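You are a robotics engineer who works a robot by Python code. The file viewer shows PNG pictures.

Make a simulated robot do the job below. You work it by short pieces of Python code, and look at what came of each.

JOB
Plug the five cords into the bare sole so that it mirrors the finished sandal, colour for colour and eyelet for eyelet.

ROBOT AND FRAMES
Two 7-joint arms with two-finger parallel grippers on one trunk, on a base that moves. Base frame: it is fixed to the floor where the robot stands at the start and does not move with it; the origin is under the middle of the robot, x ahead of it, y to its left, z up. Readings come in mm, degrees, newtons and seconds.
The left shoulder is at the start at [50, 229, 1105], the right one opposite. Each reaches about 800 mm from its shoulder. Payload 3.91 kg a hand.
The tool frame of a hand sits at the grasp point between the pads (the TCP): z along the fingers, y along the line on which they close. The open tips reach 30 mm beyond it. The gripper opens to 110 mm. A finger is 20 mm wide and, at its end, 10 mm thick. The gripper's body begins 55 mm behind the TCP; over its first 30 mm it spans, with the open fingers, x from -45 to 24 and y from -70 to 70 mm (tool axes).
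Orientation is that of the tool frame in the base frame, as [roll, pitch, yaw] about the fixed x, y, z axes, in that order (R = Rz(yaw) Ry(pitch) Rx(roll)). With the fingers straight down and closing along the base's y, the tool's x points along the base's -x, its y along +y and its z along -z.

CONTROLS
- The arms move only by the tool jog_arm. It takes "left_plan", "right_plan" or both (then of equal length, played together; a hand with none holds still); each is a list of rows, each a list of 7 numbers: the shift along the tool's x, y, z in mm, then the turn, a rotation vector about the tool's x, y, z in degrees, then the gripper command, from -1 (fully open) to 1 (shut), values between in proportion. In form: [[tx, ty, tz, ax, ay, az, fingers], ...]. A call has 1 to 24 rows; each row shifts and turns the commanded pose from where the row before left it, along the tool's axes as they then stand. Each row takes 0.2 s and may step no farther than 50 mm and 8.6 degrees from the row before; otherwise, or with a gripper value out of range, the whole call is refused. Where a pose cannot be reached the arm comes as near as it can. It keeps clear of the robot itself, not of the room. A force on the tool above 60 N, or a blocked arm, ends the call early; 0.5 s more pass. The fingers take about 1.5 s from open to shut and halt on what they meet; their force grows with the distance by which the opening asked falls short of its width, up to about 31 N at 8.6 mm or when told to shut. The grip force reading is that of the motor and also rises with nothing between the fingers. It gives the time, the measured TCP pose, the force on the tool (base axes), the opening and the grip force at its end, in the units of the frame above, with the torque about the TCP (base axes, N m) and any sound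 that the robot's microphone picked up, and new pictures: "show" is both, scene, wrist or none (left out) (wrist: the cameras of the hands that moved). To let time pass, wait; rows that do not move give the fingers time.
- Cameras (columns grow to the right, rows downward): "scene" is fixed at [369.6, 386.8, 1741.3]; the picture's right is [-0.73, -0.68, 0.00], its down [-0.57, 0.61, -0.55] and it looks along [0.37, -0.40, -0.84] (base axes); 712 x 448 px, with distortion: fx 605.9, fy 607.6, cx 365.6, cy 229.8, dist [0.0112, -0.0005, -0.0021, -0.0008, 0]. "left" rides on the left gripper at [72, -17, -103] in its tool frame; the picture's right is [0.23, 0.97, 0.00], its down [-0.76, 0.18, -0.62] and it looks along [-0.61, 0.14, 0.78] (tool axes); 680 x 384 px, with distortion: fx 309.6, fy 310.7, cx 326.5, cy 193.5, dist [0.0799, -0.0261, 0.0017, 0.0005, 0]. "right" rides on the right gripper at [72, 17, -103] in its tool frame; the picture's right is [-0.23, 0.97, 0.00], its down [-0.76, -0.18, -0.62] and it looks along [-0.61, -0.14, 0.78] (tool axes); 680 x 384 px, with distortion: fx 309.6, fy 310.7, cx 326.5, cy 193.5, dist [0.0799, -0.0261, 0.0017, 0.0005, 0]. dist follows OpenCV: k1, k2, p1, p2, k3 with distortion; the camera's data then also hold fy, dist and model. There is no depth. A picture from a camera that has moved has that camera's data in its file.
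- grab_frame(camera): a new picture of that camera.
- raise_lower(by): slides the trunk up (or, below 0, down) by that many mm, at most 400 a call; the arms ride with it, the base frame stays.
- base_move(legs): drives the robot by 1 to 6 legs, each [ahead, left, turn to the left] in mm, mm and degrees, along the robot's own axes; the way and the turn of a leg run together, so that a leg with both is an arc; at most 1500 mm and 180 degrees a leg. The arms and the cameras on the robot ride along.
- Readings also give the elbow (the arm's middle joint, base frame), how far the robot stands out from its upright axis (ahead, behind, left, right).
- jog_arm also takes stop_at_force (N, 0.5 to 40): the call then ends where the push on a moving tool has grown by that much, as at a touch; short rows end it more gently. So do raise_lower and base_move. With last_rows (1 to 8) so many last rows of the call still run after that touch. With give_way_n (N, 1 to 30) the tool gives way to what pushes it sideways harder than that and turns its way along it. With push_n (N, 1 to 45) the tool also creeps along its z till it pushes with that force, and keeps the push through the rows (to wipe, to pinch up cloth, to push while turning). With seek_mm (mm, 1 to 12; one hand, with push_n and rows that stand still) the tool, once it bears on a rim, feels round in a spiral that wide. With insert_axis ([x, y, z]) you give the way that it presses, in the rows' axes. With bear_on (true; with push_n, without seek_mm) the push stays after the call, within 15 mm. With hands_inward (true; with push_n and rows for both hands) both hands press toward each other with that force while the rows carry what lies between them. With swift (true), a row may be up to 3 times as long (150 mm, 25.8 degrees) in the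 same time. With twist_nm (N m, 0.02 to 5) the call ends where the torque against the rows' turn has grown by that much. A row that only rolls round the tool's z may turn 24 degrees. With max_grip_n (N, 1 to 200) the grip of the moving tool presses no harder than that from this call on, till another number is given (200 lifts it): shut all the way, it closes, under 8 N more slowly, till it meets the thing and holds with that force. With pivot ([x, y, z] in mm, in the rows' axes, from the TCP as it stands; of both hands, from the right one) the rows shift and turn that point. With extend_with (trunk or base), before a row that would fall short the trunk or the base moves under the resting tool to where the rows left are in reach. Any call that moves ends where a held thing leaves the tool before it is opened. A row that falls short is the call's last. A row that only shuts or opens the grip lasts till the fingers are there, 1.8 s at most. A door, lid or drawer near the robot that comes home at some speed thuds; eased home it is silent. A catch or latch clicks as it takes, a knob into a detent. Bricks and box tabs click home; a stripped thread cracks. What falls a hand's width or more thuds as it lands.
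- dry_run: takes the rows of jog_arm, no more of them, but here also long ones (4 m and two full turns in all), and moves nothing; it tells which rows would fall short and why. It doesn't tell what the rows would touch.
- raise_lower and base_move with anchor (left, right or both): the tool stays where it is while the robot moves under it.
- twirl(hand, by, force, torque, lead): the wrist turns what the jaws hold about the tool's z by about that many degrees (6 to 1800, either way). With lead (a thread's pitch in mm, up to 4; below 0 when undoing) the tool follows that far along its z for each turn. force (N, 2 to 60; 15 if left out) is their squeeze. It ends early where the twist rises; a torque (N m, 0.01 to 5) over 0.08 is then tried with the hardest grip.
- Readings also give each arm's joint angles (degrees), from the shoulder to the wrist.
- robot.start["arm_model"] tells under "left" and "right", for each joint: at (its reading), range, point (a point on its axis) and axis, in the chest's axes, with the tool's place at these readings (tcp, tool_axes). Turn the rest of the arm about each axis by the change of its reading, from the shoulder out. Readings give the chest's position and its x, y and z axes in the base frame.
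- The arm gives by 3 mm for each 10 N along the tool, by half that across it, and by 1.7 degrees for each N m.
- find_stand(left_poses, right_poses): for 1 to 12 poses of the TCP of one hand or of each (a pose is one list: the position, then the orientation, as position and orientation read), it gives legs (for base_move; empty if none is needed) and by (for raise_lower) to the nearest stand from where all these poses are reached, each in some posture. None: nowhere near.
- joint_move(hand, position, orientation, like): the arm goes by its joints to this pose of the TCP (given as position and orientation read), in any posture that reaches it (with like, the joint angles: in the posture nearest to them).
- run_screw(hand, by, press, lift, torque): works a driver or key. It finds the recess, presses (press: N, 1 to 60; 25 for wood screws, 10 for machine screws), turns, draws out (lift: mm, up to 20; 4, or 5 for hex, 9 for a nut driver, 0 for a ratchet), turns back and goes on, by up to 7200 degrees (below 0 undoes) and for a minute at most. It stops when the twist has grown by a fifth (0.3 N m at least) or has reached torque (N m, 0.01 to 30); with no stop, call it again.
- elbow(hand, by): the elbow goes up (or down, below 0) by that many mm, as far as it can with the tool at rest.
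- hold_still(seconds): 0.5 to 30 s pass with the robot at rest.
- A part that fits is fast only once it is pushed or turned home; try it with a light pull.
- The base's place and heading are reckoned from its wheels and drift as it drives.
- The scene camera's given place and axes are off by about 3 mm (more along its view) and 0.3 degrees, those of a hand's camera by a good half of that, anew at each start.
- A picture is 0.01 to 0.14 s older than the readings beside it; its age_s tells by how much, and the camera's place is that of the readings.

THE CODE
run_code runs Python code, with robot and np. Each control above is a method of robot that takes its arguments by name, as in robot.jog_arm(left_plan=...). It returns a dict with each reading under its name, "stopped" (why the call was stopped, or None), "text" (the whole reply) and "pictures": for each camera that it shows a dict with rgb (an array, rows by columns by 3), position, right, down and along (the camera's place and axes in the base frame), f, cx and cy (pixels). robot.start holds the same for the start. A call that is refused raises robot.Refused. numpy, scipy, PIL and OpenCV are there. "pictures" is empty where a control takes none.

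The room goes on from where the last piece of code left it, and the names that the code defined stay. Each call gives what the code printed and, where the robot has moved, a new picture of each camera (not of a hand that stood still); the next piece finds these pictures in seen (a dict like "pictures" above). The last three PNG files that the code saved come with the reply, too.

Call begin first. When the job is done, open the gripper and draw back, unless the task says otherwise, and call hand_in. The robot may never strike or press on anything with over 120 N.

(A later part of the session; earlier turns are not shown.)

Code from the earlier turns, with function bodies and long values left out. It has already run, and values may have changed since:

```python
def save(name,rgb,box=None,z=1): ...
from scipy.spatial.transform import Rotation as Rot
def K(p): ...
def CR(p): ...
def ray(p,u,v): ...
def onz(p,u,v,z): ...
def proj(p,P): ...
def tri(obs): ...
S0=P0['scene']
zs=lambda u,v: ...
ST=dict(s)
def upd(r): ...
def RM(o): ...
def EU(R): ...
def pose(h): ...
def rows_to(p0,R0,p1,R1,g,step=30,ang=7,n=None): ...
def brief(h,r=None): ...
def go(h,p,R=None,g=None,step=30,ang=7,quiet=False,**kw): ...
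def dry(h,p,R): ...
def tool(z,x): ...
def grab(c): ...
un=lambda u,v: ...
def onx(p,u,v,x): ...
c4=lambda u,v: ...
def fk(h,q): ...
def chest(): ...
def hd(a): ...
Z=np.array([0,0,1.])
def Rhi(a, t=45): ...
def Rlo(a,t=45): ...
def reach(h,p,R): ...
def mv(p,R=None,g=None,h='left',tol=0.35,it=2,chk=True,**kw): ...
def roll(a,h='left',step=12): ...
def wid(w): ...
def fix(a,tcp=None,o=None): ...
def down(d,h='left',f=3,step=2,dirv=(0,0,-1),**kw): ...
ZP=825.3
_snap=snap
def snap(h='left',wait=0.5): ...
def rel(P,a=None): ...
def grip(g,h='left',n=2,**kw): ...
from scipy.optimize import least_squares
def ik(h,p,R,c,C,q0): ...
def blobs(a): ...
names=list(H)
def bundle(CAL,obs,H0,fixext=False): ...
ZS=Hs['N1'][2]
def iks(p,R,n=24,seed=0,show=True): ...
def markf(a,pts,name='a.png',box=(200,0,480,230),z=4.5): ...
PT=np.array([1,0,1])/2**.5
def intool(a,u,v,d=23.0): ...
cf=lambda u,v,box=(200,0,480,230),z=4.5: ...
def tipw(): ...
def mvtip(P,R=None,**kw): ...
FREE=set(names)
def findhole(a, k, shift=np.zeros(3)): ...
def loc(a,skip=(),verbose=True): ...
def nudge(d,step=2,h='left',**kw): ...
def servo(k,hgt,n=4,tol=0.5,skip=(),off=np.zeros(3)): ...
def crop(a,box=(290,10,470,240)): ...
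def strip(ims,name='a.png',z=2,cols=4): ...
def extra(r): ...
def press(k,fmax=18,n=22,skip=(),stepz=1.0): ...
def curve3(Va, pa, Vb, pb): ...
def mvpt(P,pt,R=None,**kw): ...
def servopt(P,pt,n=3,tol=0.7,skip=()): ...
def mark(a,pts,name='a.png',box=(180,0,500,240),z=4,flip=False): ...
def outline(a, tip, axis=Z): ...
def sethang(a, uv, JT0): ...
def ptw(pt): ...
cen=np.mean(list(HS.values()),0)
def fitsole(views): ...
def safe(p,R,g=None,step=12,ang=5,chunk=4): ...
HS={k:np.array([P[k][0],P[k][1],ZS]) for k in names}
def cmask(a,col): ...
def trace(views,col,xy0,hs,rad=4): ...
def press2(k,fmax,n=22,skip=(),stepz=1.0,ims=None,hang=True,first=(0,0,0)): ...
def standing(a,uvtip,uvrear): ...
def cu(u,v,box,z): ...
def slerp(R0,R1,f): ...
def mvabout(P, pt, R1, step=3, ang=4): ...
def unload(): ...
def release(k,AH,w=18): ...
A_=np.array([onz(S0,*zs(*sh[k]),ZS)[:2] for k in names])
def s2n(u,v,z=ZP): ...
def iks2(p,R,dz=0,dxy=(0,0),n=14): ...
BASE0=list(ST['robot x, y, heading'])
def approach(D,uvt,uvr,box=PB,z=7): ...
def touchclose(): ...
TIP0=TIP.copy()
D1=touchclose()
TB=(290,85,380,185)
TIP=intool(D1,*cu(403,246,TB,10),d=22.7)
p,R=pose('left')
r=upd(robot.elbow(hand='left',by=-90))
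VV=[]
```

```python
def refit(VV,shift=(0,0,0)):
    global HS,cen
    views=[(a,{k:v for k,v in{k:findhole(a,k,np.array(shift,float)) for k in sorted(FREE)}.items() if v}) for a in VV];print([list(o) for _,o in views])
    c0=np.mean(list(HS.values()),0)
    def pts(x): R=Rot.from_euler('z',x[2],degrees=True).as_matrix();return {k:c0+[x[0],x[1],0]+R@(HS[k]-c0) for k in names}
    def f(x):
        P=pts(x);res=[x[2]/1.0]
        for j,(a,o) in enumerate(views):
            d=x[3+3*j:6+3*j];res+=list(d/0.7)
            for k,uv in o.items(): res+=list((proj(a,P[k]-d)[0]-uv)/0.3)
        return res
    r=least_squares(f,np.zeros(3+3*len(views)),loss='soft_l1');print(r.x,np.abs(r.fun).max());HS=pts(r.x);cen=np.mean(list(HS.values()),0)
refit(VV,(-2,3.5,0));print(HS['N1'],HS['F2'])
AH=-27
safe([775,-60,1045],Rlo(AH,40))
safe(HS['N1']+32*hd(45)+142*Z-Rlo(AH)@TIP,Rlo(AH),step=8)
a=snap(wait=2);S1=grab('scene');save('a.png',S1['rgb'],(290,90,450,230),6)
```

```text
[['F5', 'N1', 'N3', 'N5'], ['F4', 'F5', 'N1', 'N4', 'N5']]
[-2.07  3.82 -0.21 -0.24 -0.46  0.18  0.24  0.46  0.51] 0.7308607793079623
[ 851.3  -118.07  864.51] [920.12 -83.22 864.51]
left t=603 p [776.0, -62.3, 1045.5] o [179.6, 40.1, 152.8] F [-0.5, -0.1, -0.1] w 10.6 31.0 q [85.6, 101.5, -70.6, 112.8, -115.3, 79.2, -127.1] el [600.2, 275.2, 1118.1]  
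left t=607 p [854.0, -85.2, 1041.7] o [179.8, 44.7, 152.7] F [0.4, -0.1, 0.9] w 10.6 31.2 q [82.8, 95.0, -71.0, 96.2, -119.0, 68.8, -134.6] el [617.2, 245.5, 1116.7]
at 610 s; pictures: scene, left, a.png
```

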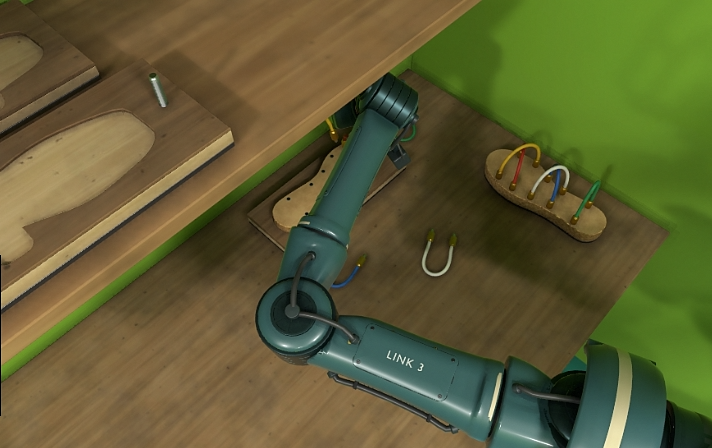

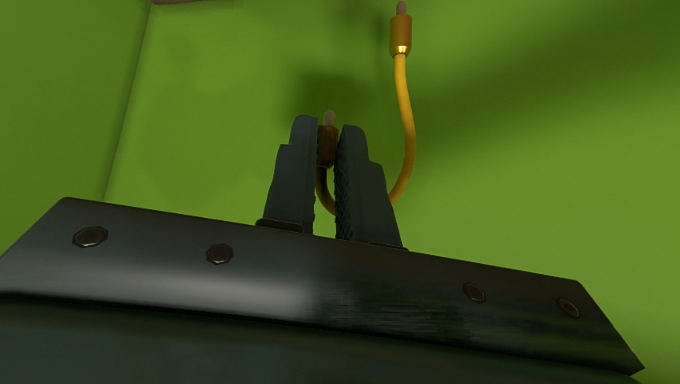

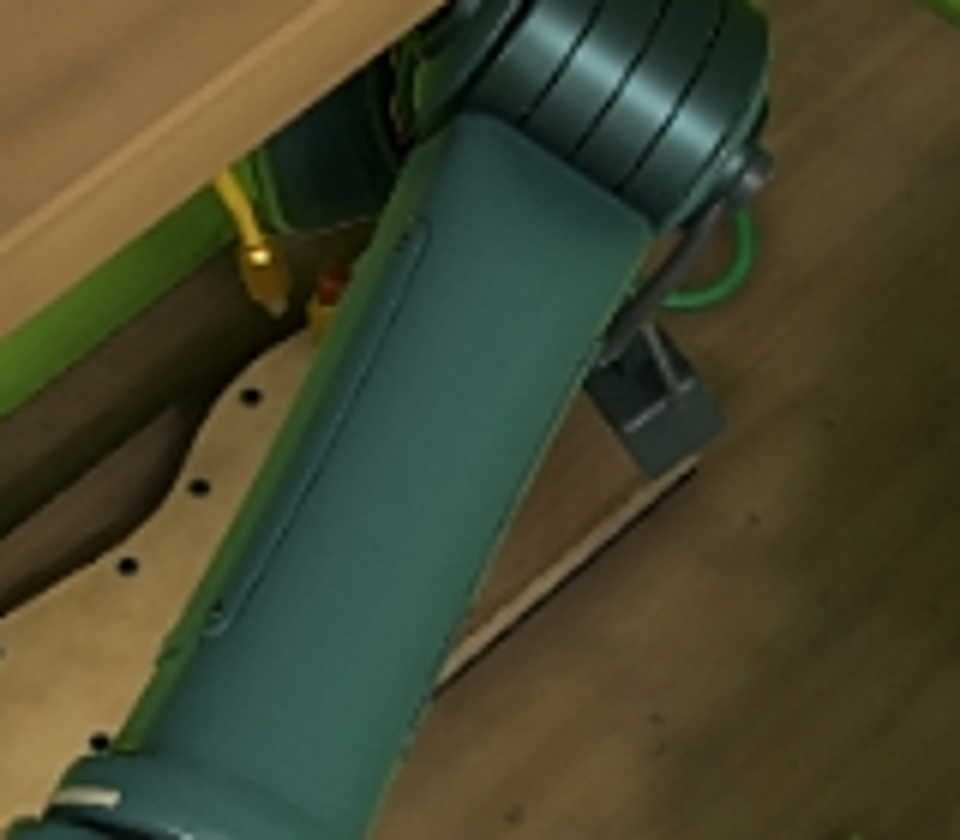

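```python
def scene_now():
    Sx=grab('scene');B_=np.array([HS[k][:2] for k in names])
    U,_,Vt=np.linalg.svd((B_-B_.mean(0)).T@(A_-A_.mean(0)));R2=U@Vt;t2=B_.mean(0)-R2@A_.mean(0)
    M=np.eye(3);M[:2,:2]=R2;Sx=dict(Sx);Sx['position']=M@S0['position']+[*t2,0]
    for k in('right','down','along'): Sx[k]=M@S0[k]
    return Sx
S1=scene_now()
X,e=tri([(a,401,3),(S1,*cu(277,312,(290,90,450,230),6))]);t=tipw();print(X,e,(X-t)@hd(AH),(X-t)@hd(AH+90),X[2]-t[2])
```

```text
[891.36 -70.74 937.45] [0.59, 0.59] 4.216357386140948 29.121650057569227 -67.37326181169965
at 610 s; pictures: none, as the robot has not moved
```

```python
ims=[]
def tipto(P,step=2.5,R=None):
    mvabout(P,TIP,Rlo(AH) if R is None else R,step=step);a=snap(wait=0.7);ims.append(a['rgb'][0:250,220:500][::-1,::-1]);print('   F',ST['left_force']);return a
N1=HS['N1']
tipto([880,-90,ZS+85],step=5)
tipto([878,-90,ZS+66])
tipto([858,-98,ZS+64])
a=tipto([851,-116,ZS+55])
strip(ims,'a.png',z=2.4,cols=2)
```

```text
left t=612 p [858.3, -81.4, 986.4] o [-180.0, 45.2, 153.3] F [0.3, -0.1, 0.3] w 10.6 31.0 q [77.2, 96.7, -76.3, 97.0, -122.3, 59.0, -128.4] el [614.3, 254.0, 1115.9]  
   F [-0.7, -0.3, -0.4]
left t=615 p [857.9, -78.8, 966.7] o [-179.9, 45.3, 152.9] F [-0.2, 0.5, -0.8] w 10.6 31.4 q [75.2, 97.4, -78.3, 97.5, -123.4, 55.3, -126.4] el [611.5, 254.6, 1118.7]  
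   F [-0.1, 0.3, 0.5]
left t=618 p [837.0, -87.8, 967.0] o [179.9, 44.8, 152.8] F [-0.1, -0.3, -0.3] w 10.6 31.8 q [74.9, 97.0, -77.6, 101.2, -125.1, 58.2, -122.9] el [609.2, 252.2, 1114.6]  
   F [1.0, 0.0, 0.4]
left t=622 p [832.2, -105.0, 956.6] o [-179.6, 44.9, 153.2] F [0.5, -0.5, -0.1] w 10.6 30.6 q [74.0, 94.3, -77.8, 101.0, -127.4, 58.5, -119.5] el [617.7, 238.9, 1112.6]  
   F [0.4, 0.2, 0.1]
at 622 s; pictures: scene, left, a.png
```

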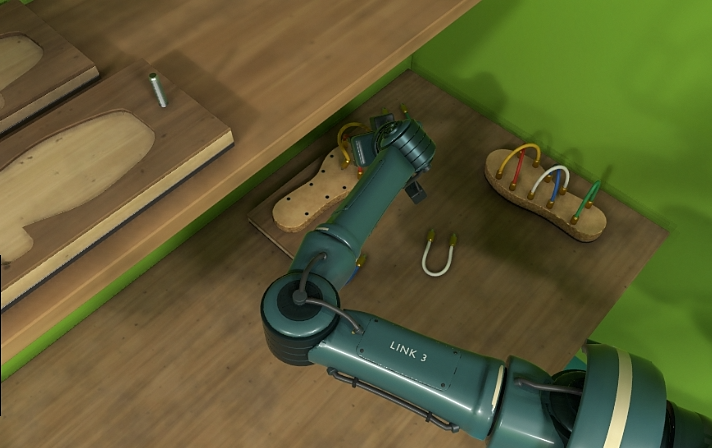

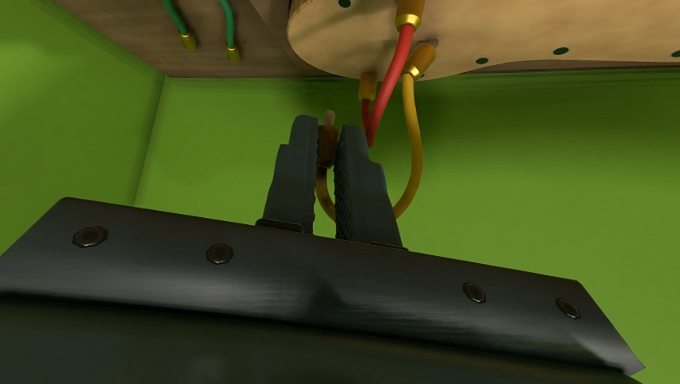

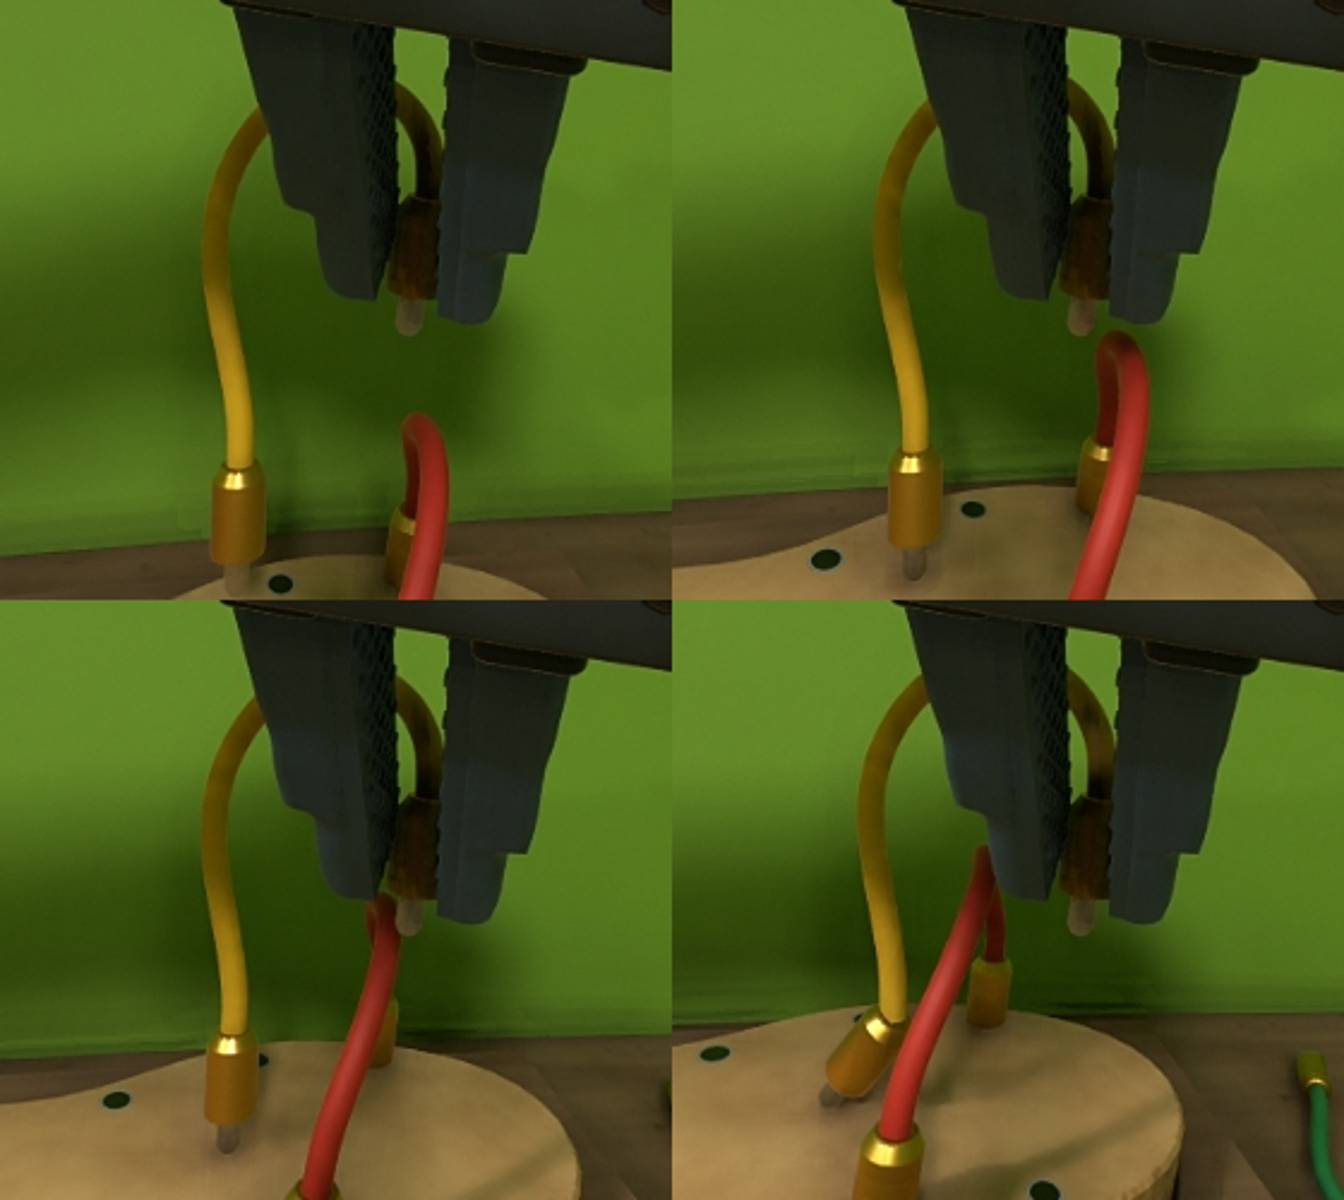

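```python
ims=[];lf=hd(AH+90)
tipto(N1-5*lf+45*Z)
tipto(N1-5*lf+28*Z)
tipto(N1-2*lf+12*Z)
b=servo('N1',3,n=3);ims.append(b['rgb'][0:250,220:500][::-1,::-1])
strip(ims,'a.png',z=2.4,cols=2)
markf(b,[HS[k] for k in names]+[b['tcp']+b['R']@TIP],'b.png',(270,40,480,220),5.5)
```

```text
left t=624 p [829.2, -112.8, 947.1] o [-179.6, 44.9, 153.1] F [1.0, 0.0, -0.5] w 10.6 30.8 q [73.1, 93.1, -78.4, 101.0, -129.0, 58.1, -117.4] el [618.2, 231.2, 1113.0]  
   F [-0.4, 1.2, 0.5]
left t=627 p [829.4, -112.5, 929.0] o [179.7, 45.2, 152.7] F [-0.7, 0.9, 0.0] w 10.6 31.6 q [71.2, 92.7, -79.9, 100.7, -131.3, 56.0, -114.9] el [616.8, 232.2, 1109.4]  
   F [0.9, -0.4, -0.2]
left t=629 p [828.1, -109.6, 913.6] o [179.7, 45.1, 152.7] F [-0.1, 0.4, 0.0] w 10.6 31.1 q [69.7, 92.6, -81.1, 100.6, -133.1, 53.9, -112.8] el [619.0, 231.5, 1109.4]  
   F [-0.7, 0.0, -1.2]
loc ['F2', 'F3', 'F4', 'N1', 'N3', 'N4'] d [-0.84 -0.61  1.2  -0.03  0.05  0.  ] res 2.8
err [  3.53   1.99 -10.46] F [0.4, -0.3, 0.7]
loc ['F2', 'F3', 'F4', 'N1', 'N3', 'N4'] d [-1.73  0.63 -0.1   0.01 -0.   -0.06] res 5.0
err [-0.57 -1.22  1.07] F [0.4, 0.5, 0.3]
loc ['F2', 'F3', 'F4', 'N1', 'N3', 'N4'] d [-0.86 -0.44  0.59 -0.03  0.05 -0.02] res 5.5
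err [ 0.02 -0.34  0.04] F [0.0, -0.7, -0.4]
at 633 s; pictures: scene, left, a.png, b.png
```

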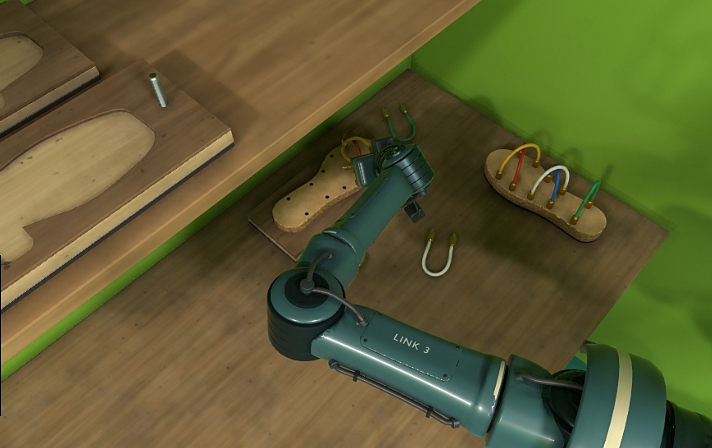

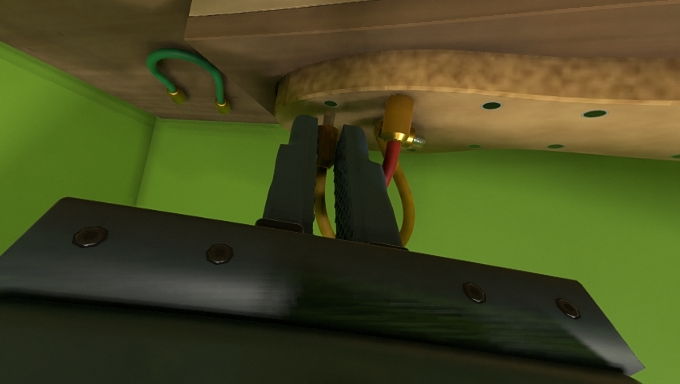

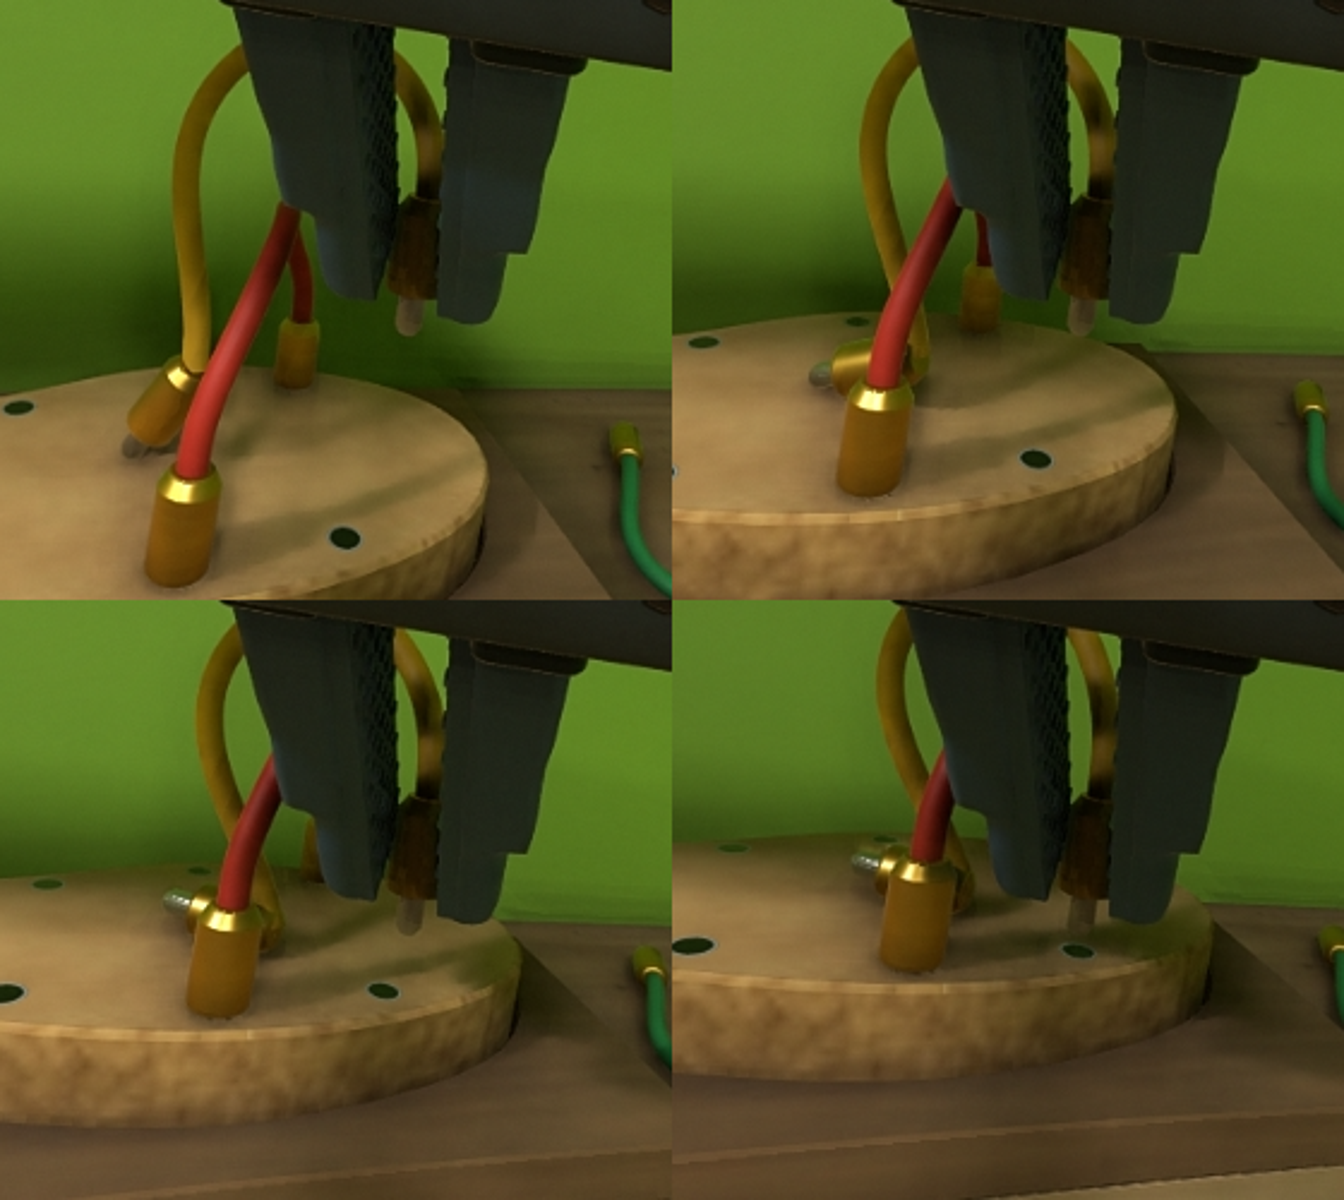

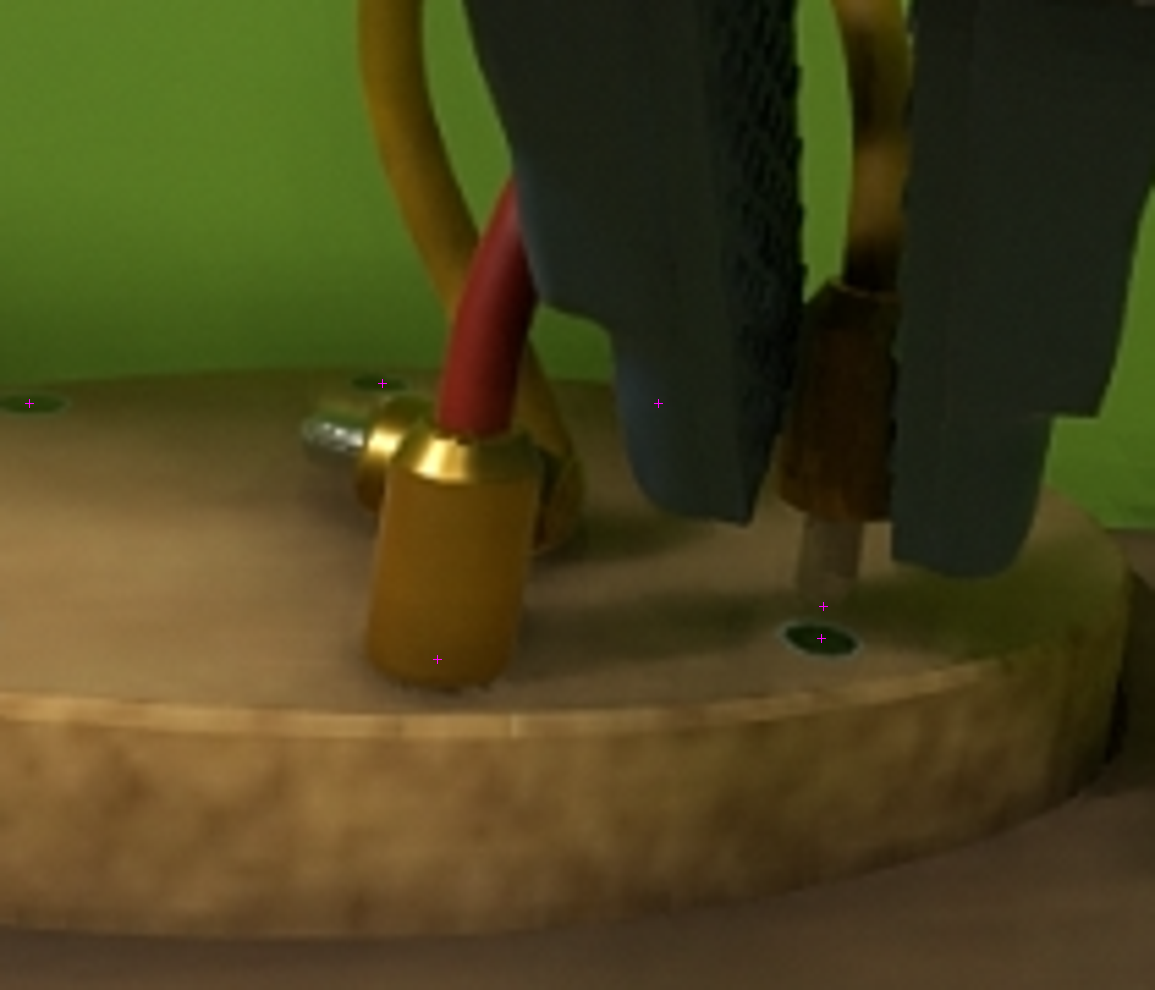

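```python
import inspect
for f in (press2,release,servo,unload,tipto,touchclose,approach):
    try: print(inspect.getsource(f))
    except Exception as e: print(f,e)
print(AH,TIP,TIP0,FREE)
print(pose())
```

```text
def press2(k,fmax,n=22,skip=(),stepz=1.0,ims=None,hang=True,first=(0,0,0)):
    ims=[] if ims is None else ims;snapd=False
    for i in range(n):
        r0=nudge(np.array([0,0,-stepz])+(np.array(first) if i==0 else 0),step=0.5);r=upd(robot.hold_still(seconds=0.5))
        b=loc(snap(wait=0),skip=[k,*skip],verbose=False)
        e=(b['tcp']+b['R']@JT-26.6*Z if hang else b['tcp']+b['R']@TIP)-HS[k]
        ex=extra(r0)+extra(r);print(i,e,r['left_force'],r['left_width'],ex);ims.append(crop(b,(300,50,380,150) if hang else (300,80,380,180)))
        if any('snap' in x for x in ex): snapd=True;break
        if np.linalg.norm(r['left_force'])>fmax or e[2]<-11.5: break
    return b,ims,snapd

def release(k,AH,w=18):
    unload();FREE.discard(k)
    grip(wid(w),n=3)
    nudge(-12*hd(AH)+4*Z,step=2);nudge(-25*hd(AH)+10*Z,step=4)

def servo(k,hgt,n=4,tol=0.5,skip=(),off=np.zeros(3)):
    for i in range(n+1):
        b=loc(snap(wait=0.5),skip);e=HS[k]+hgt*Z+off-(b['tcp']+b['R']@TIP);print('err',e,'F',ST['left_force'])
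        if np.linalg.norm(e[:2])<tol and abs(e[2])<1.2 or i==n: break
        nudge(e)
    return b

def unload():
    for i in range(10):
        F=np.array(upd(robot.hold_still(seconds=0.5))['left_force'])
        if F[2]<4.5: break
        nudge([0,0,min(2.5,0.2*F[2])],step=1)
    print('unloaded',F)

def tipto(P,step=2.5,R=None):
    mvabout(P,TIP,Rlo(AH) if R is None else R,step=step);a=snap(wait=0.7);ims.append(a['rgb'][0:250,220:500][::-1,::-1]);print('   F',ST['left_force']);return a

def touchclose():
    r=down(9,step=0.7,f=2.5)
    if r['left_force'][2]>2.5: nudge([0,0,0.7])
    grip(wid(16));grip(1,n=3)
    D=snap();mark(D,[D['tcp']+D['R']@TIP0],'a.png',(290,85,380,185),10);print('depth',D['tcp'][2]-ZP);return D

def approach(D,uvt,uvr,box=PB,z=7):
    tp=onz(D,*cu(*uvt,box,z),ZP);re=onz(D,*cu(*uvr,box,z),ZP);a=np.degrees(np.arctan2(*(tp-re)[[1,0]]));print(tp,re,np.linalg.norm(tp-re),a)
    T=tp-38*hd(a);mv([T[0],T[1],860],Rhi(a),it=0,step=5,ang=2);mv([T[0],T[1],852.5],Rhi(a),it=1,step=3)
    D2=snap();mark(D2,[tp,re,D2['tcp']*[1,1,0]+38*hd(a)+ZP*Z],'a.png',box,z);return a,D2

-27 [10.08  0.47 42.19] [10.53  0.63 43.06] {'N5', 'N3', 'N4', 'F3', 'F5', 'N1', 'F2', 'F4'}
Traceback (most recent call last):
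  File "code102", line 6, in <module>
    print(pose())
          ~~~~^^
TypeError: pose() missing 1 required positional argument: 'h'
at 633 s; pictures: none, as the robot has not moved
```

```python
b,ims,sn=press2('N1',19,n=24,hang=False,first=(0.2,0.4,0));print(sn)
strip(ims[-6:],'a.png')
```

```text
0 [ 0.54 -0.45  2.91] [-0.7, 0.0, -0.2] 10.6 []
1 [ 0.32 -0.44  1.94] [0.0, 0.3, 0.2] 10.6 []
2 [ 0.53 -0.45  0.81] [0.9, -0.3, -0.6] 10.6 []
3 [ 0.54 -0.39 -0.32] [0.6, 0.2, -0.8] 10.6 []
4 [ 0.62 -0.49 -1.25] [-0.7, -0.7, 0.0] 10.6 []
5 [ 0.74 -0.49 -2.26] [0.1, -0.7, 2.6] 10.6 []
6 [ 0.71 -0.51 -3.02] [1.4, 0.5, 2.8] 10.6 []
7 [ 0.68 -0.51 -3.44] [1.0, -0.3, 4.0] 10.6 []
8 [ 0.47 -0.45 -3.77] [2.5, -1.8, 4.6] 10.6 []
9 [ 0.57 -0.47 -3.96] [0.8, 0.6, 5.2] 10.6 []
10 [ 0.82 -0.46 -4.85] [-0.4, 0.2, 6.5] 10.6 []
11 [ 0.75 -0.5  -5.26] [0.3, 1.1, 6.8] 10.6 []
12 [ 0.8  -0.5  -5.68] [-1.0, 1.3, 9.3] 10.6 []
13 [ 0.84 -0.5  -5.76] [-0.4, 1.7, 9.1] 10.6 []
14 [ 0.45 -0.53 -5.82] [0.7, -0.3, 9.5] 10.6 []
15 [ 0.49 -0.59 -6.31] [1.0, 0.6, 12.1] 10.6 []
16 [ 1.67 -0.34 -6.97] [0.8, 1.1, 12.5] 10.6 []
17 [ 1.51 -0.39 -7.01] [0.7, 0.9, 12.9] 10.6 []
18 [ 1.03 -0.51 -8.87] [2.9, -1.4, 11.8] 10.6 []
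19 [ 1.05 -0.49 -8.95] [3.3, -1.2, 12.6] 10.6 []
20 [ 0.74 -0.53 -8.84] [2.9, -0.5, 14.0] 10.6 []
21 [ 0.92 -0.55 -8.99] [2.1, -1.0, 15.9] 10.6 []
22 [ 1.06 -0.5  -9.04] [3.1, -0.7, 16.1] 10.6 []
23 [ 0.73 -0.57 -8.88] [2.0, 0.0, 18.3] 10.6 []
False
at 659 s; pictures: scene, left, a.png
```

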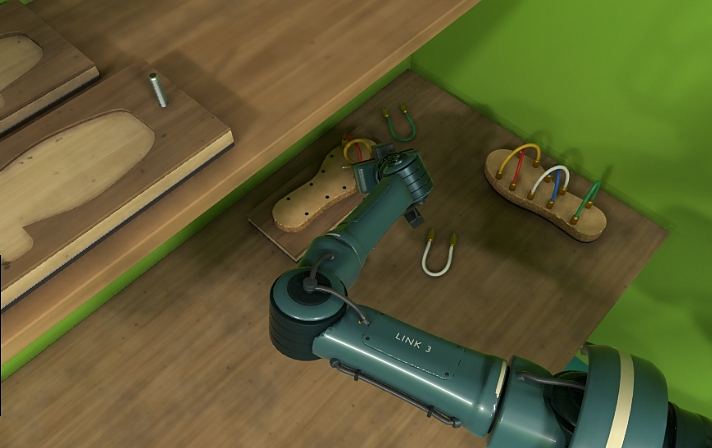

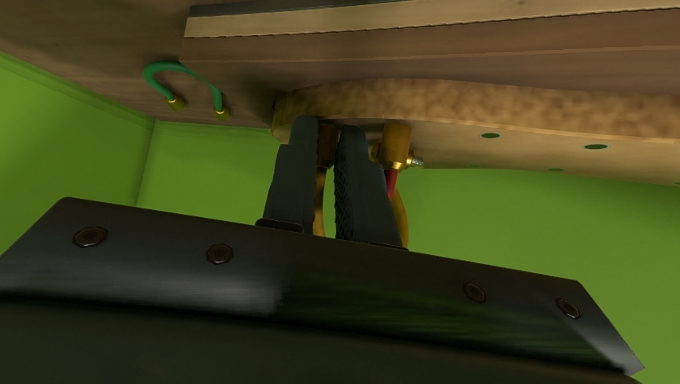

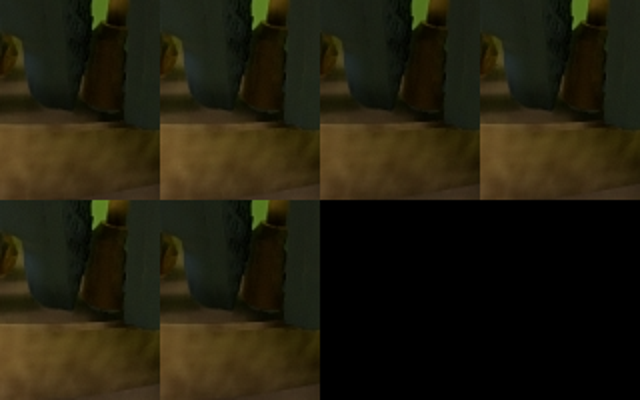

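```python
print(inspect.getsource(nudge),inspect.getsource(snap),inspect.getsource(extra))
release('N1',-27,w=17)
a=snap(wait=0.7);markf(a,[HS['N1'],HS['N2']],'a.png',(220,20,480,260),4)
```

```text
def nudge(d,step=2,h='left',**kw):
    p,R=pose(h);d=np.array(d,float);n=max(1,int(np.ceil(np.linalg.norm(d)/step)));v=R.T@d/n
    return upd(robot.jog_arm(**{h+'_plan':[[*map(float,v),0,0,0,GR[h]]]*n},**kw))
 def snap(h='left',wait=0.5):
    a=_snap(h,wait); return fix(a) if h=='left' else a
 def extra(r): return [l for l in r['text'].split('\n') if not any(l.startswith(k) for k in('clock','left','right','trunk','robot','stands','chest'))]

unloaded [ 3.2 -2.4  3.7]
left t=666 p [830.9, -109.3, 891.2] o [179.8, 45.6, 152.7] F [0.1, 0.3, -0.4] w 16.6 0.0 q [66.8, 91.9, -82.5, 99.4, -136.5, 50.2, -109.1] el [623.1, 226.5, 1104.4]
at 671 s; pictures: scene, left, a.png
```

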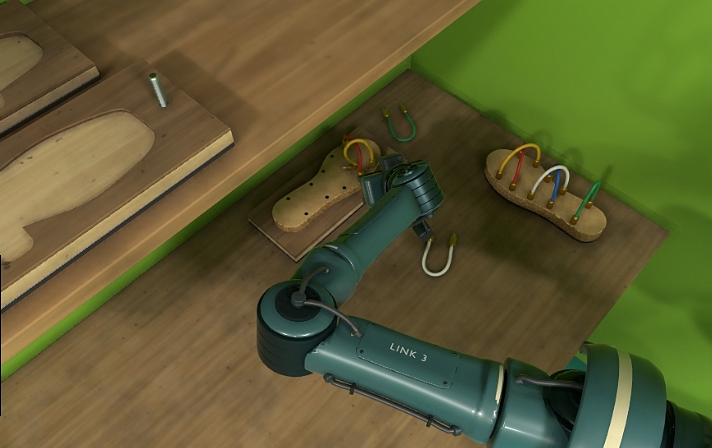

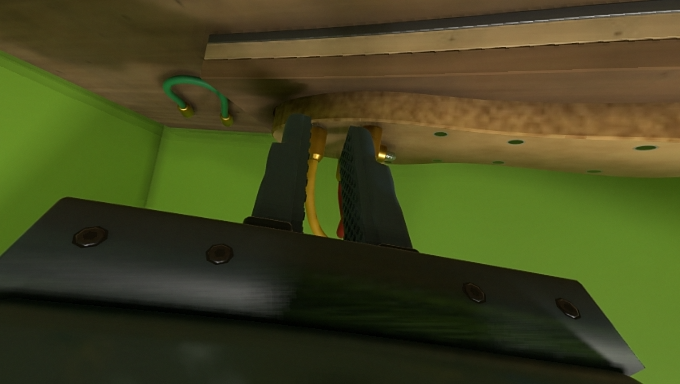

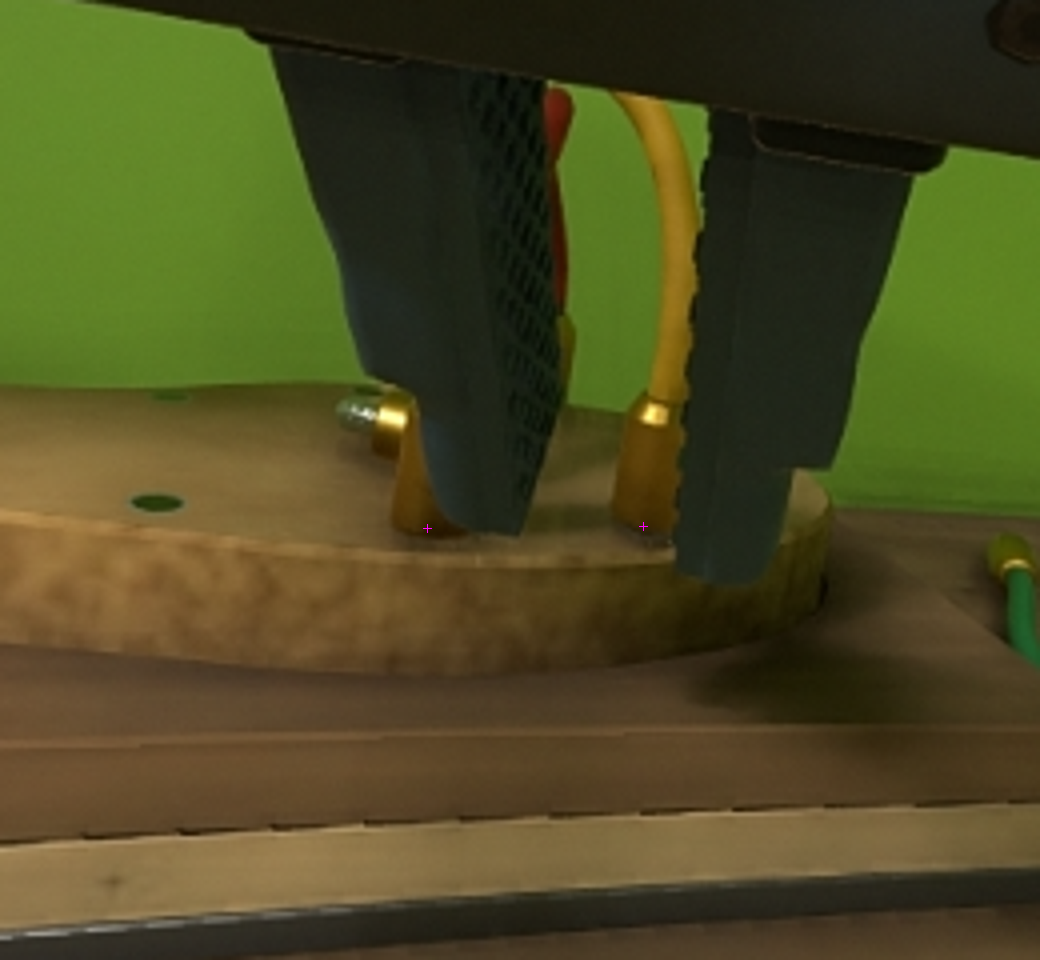

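```python
nudge(-8*hd(-27),step=4);grip(wid(50),n=4)
a=snap(wait=0.7);b=loc(a,[]);markf(b,[HS['N1'],HS['N2'],HS['N1']+20.5*Z,HS['N2']+20.5*Z],'a.png',(300,100,400,180),10)
```

```text
left t=673 p [791.0, -87.3, 902.6] o [179.7, 45.2, 153.0] F [-0.2, -0.2, -0.7] w 49.4 0.0 q [66.1, 97.9, -81.9, 111.0, -138.5, 54.8, -103.9] el [610.1, 255.0, 1121.4]  
loc ['F2', 'F3', 'F4', 'F5', 'N3', 'N4', 'N5'] d [-0.84 -0.37  1.15  0.02  0.02  0.5 ] res 0.9
at 674 s; pictures: scene, left, a.png
```

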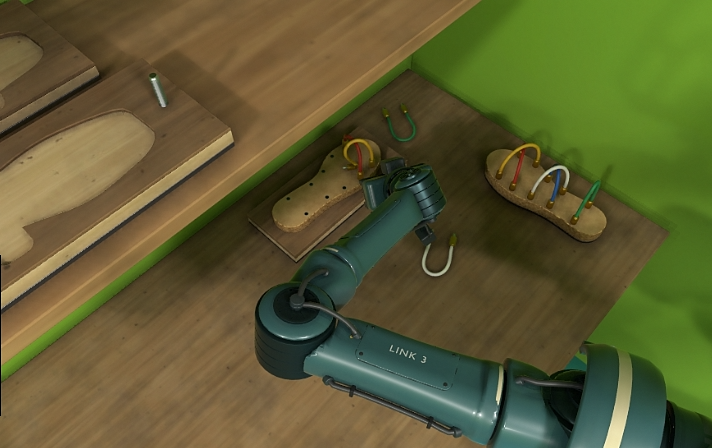

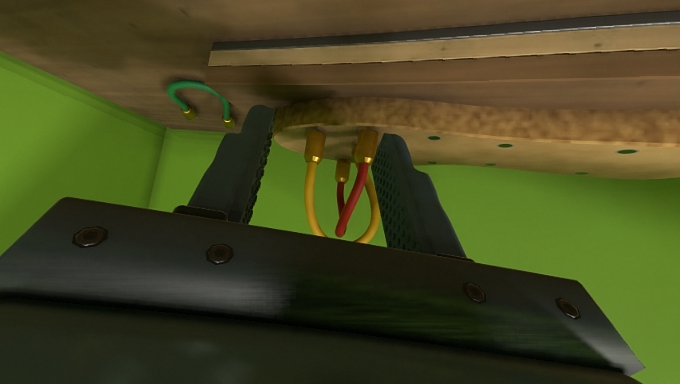

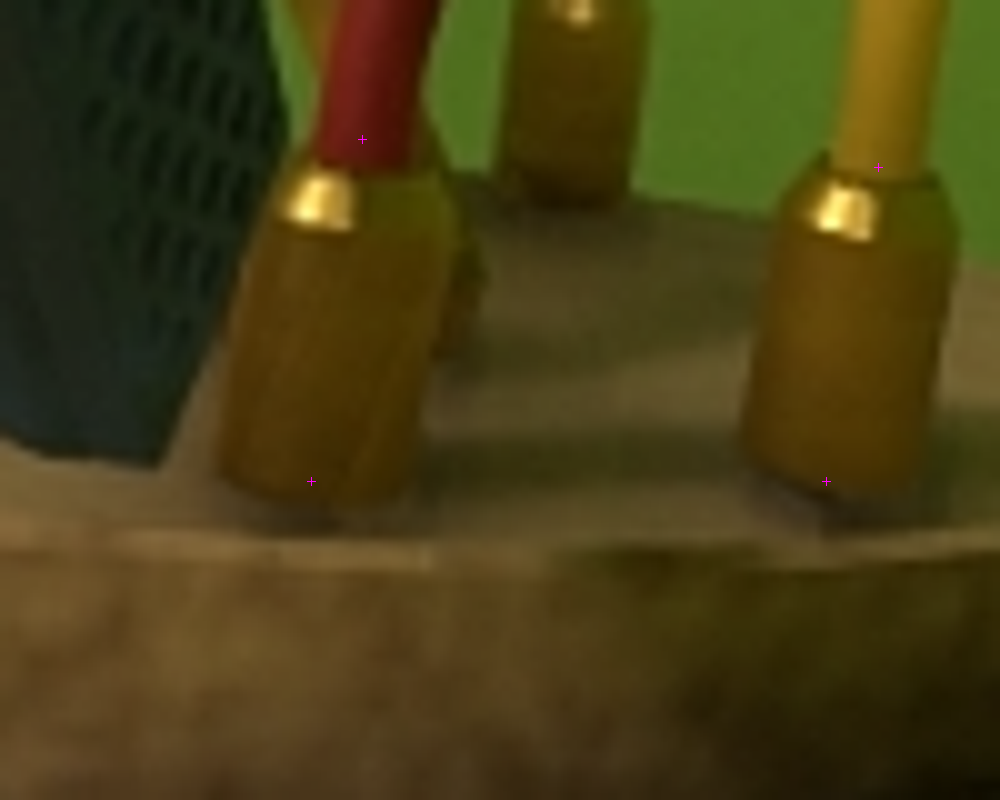

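```python
grip(wid(18),n=4)
P=HS['N1']+(-8.4+3.0)*Z
mvabout(P-14*hd(-27)+2*Z,TIP,Rlo(-27),step=4)
b=servopt(P-14*hd(-27),TIP,2,0.5,[])
mvabout(tipw()+14*hd(-27),TIP,Rlo(-27),step=2)
a=snap(wait=0.6);b=loc(a,[]);print(b['tcp']+b['R']@TIP-HS['N1'],ST['left_force'])
markf(b,[HS['N1']],'a.png',(290,80,390,180),9)
```

```text
left t=675 p [791.0, -87.3, 902.6] o [179.7, 45.2, 153.0] F [1.5, 0.4, 0.2] w 17.7 0.1 q [66.1, 97.9, -81.9, 111.0, -138.5, 54.8, -103.9] el [610.1, 255.0, 1121.4]  
left t=677 p [817.7, -102.3, 899.8] o [-180.0, 45.1, 153.0] F [0.0, -0.6, -0.6] w 17.7 0.0 q [65.9, 94.0, -80.8, 103.2, -135.8, 52.3, -108.4] el [615.5, 239.3, 1112.6]  
err [ 1.57  0.97 -4.34] F [1.0, -0.3, -0.2]
err [ 0.72 -0.4  -0.  ] F [-0.8, 0.2, 0.0]
err [-0.24 -0.35  0.89] F [1.2, -0.6, 0.9]
left t=682 p [831.5, -108.1, 894.1] o [-180.0, 45.1, 153.0] F [-0.4, -0.4, -0.1] w 17.7 0.1 q [65.5, 92.1, -80.5, 99.2, -135.0, 50.7, -110.2] el [621.2, 231.2, 1106.0]  
loc ['F3', 'F4', 'N3', 'N4'] d [ 0.2   0.28  0.96 -0.04 -0.01  0.41] res 0.7
[ 0.87  0.36 -6.26] [0.6, -0.1, 0.3]
at 682 s; pictures: scene, left, a.png
```

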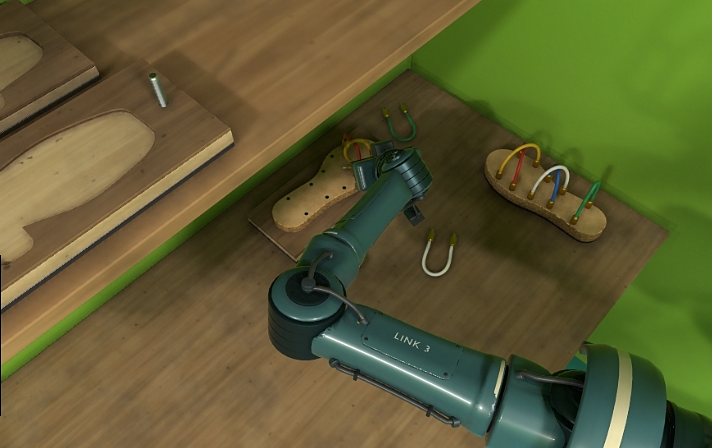

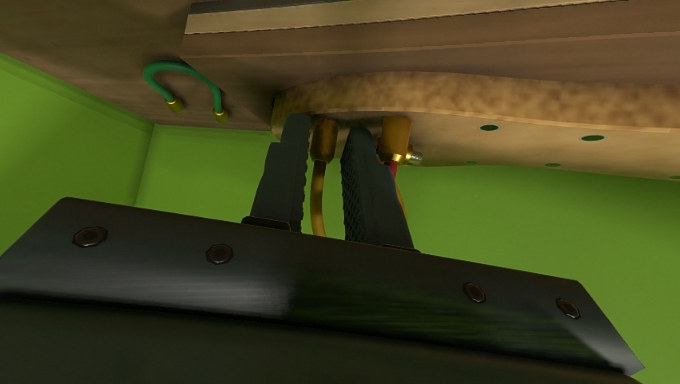

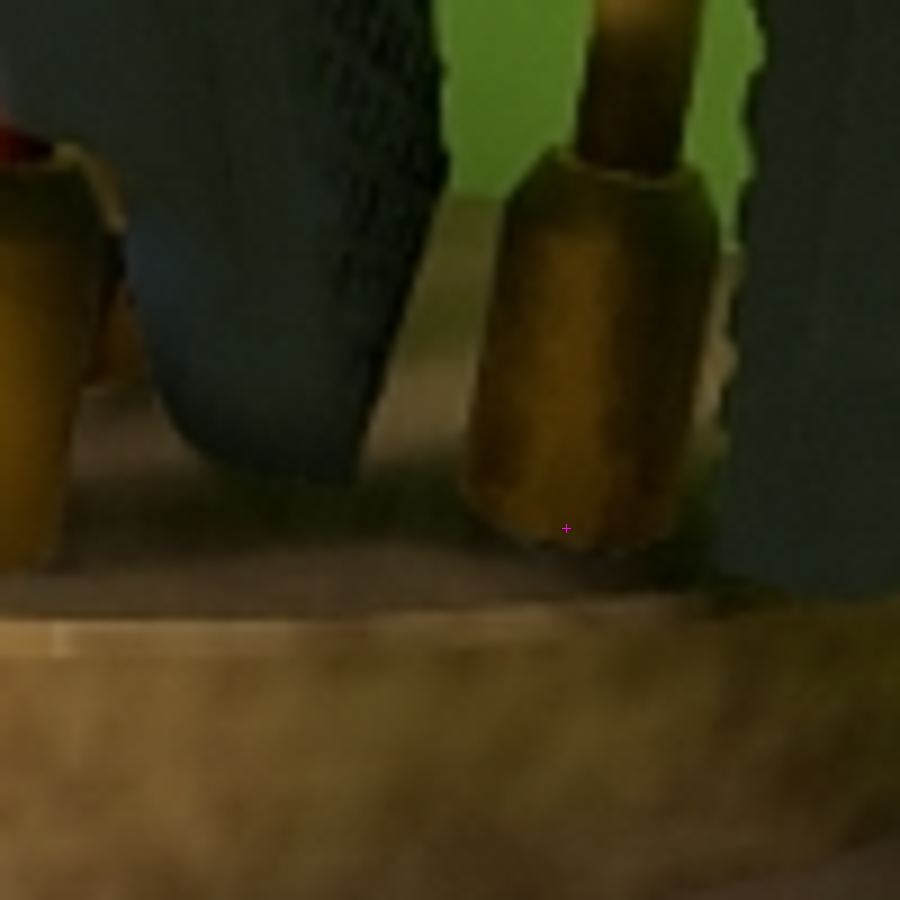

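```python
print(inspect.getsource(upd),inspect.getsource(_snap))
HEARD=[]
_upd0=upd
def upd(r):
    for l in r.get('text','').split('\n'):
        if 'heard' in l: HEARD.append((r.get('clock'),l));print('   >>>',l)
    return _upd0(r)
nudge([0,0,0.7])
grip(wid(14),n=3);grip(1,n=3)
print(ST['left_force'],ST['left_width'])
b,ims,sn=press2('N1',21,n=14,hang=False);print(sn,HEARD)
strip(ims[:1]+ims[-3:],'a.png')
```

```text
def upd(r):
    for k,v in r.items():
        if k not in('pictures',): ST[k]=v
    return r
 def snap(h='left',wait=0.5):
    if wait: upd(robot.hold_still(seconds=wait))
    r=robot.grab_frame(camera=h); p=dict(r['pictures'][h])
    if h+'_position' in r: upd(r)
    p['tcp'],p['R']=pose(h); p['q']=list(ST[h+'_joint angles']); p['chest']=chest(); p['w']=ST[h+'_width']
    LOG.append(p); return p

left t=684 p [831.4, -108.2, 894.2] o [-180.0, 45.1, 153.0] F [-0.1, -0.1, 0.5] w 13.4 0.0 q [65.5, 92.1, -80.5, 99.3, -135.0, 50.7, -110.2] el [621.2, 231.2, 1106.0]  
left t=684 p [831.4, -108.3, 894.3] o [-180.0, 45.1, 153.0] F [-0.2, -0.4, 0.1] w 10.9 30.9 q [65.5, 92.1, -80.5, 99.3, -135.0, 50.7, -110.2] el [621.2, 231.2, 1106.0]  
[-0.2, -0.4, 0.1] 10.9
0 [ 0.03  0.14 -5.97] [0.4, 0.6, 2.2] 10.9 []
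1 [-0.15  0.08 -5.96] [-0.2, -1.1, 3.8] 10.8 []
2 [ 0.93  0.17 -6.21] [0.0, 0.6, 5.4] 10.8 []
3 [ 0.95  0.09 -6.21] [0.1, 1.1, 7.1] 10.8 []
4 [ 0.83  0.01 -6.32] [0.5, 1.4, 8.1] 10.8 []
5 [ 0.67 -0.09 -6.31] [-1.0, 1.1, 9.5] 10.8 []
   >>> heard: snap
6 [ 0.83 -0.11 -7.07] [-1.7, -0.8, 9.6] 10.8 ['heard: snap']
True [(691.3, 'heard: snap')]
at 692 s; pictures: scene, left, a.png
```

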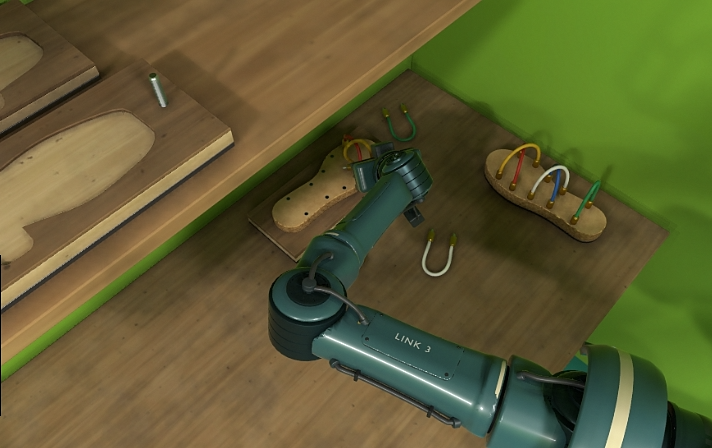

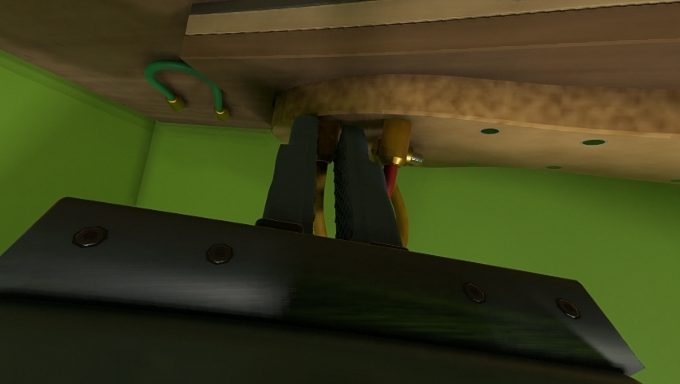

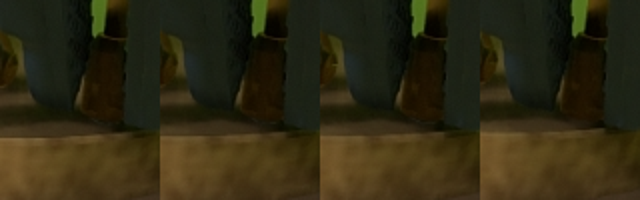

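```python
release('N1',-27,w=18)
nudge(-25*hd(-27)+30*Z,step=6);grip(-1,n=4)
V1=snap(wait=0.7)
safe(np.array([790,-20,960.]),Rlo(-45,40),g=-1)
V2=snap(wait=0.7)
sc=scene_now()
save(np.hstack([V1['rgb'][::-1,::-1],V2['rgb'][::-1,::-1]]),'a.png')
```

```text
unloaded [0.4 0.  4.2]
left t=696 p [830.8, -108.3, 892.8] o [179.9, 44.9, 152.9] F [-0.1, -0.4, -0.8] w 17.3 0.1 q [65.2, 91.9, -80.5, 99.1, -135.2, 50.7, -110.0] el [620.1, 227.4, 1105.3]  
left t=704 p [776.5, -78.8, 936.7] o [179.9, 44.9, 153.0] F [0.7, -0.9, 0.4] w 110.0 0.1 q [66.1, 101.5, -76.7, 115.6, -133.6, 58.5, -107.2] el [599.2, 273.4, 1130.3]  
left t=707 p [789.8, -21.4, 960.2] o [-179.8, 40.1, 135.2] F [0.1, 0.0, 0.3] w 110.0 0.1 q [64.3, 115.4, -73.8, 110.9, -101.0, 42.6, -150.6] el [559.0, 325.9, 1158.7]  
Traceback (most recent call last):
  File "code108", line 7, in <module>
    save(np.hstack([V1['rgb'][::-1,::-1],V2['rgb'][::-1,::-1]]),'a.png')
    ~~~~^^^^^^^^^^^^^^^^^^^^^^^^^^^^^^^^^^^^^^^^^^^^^^^^^^^^^^^^^^^^^^^^
  File "code1", line 11, in save
    im=Image.fromarray(rgb)
AttributeError: 'str' object has no attribute '__array_interface__'
at 707 s; pictures: scene, left
```

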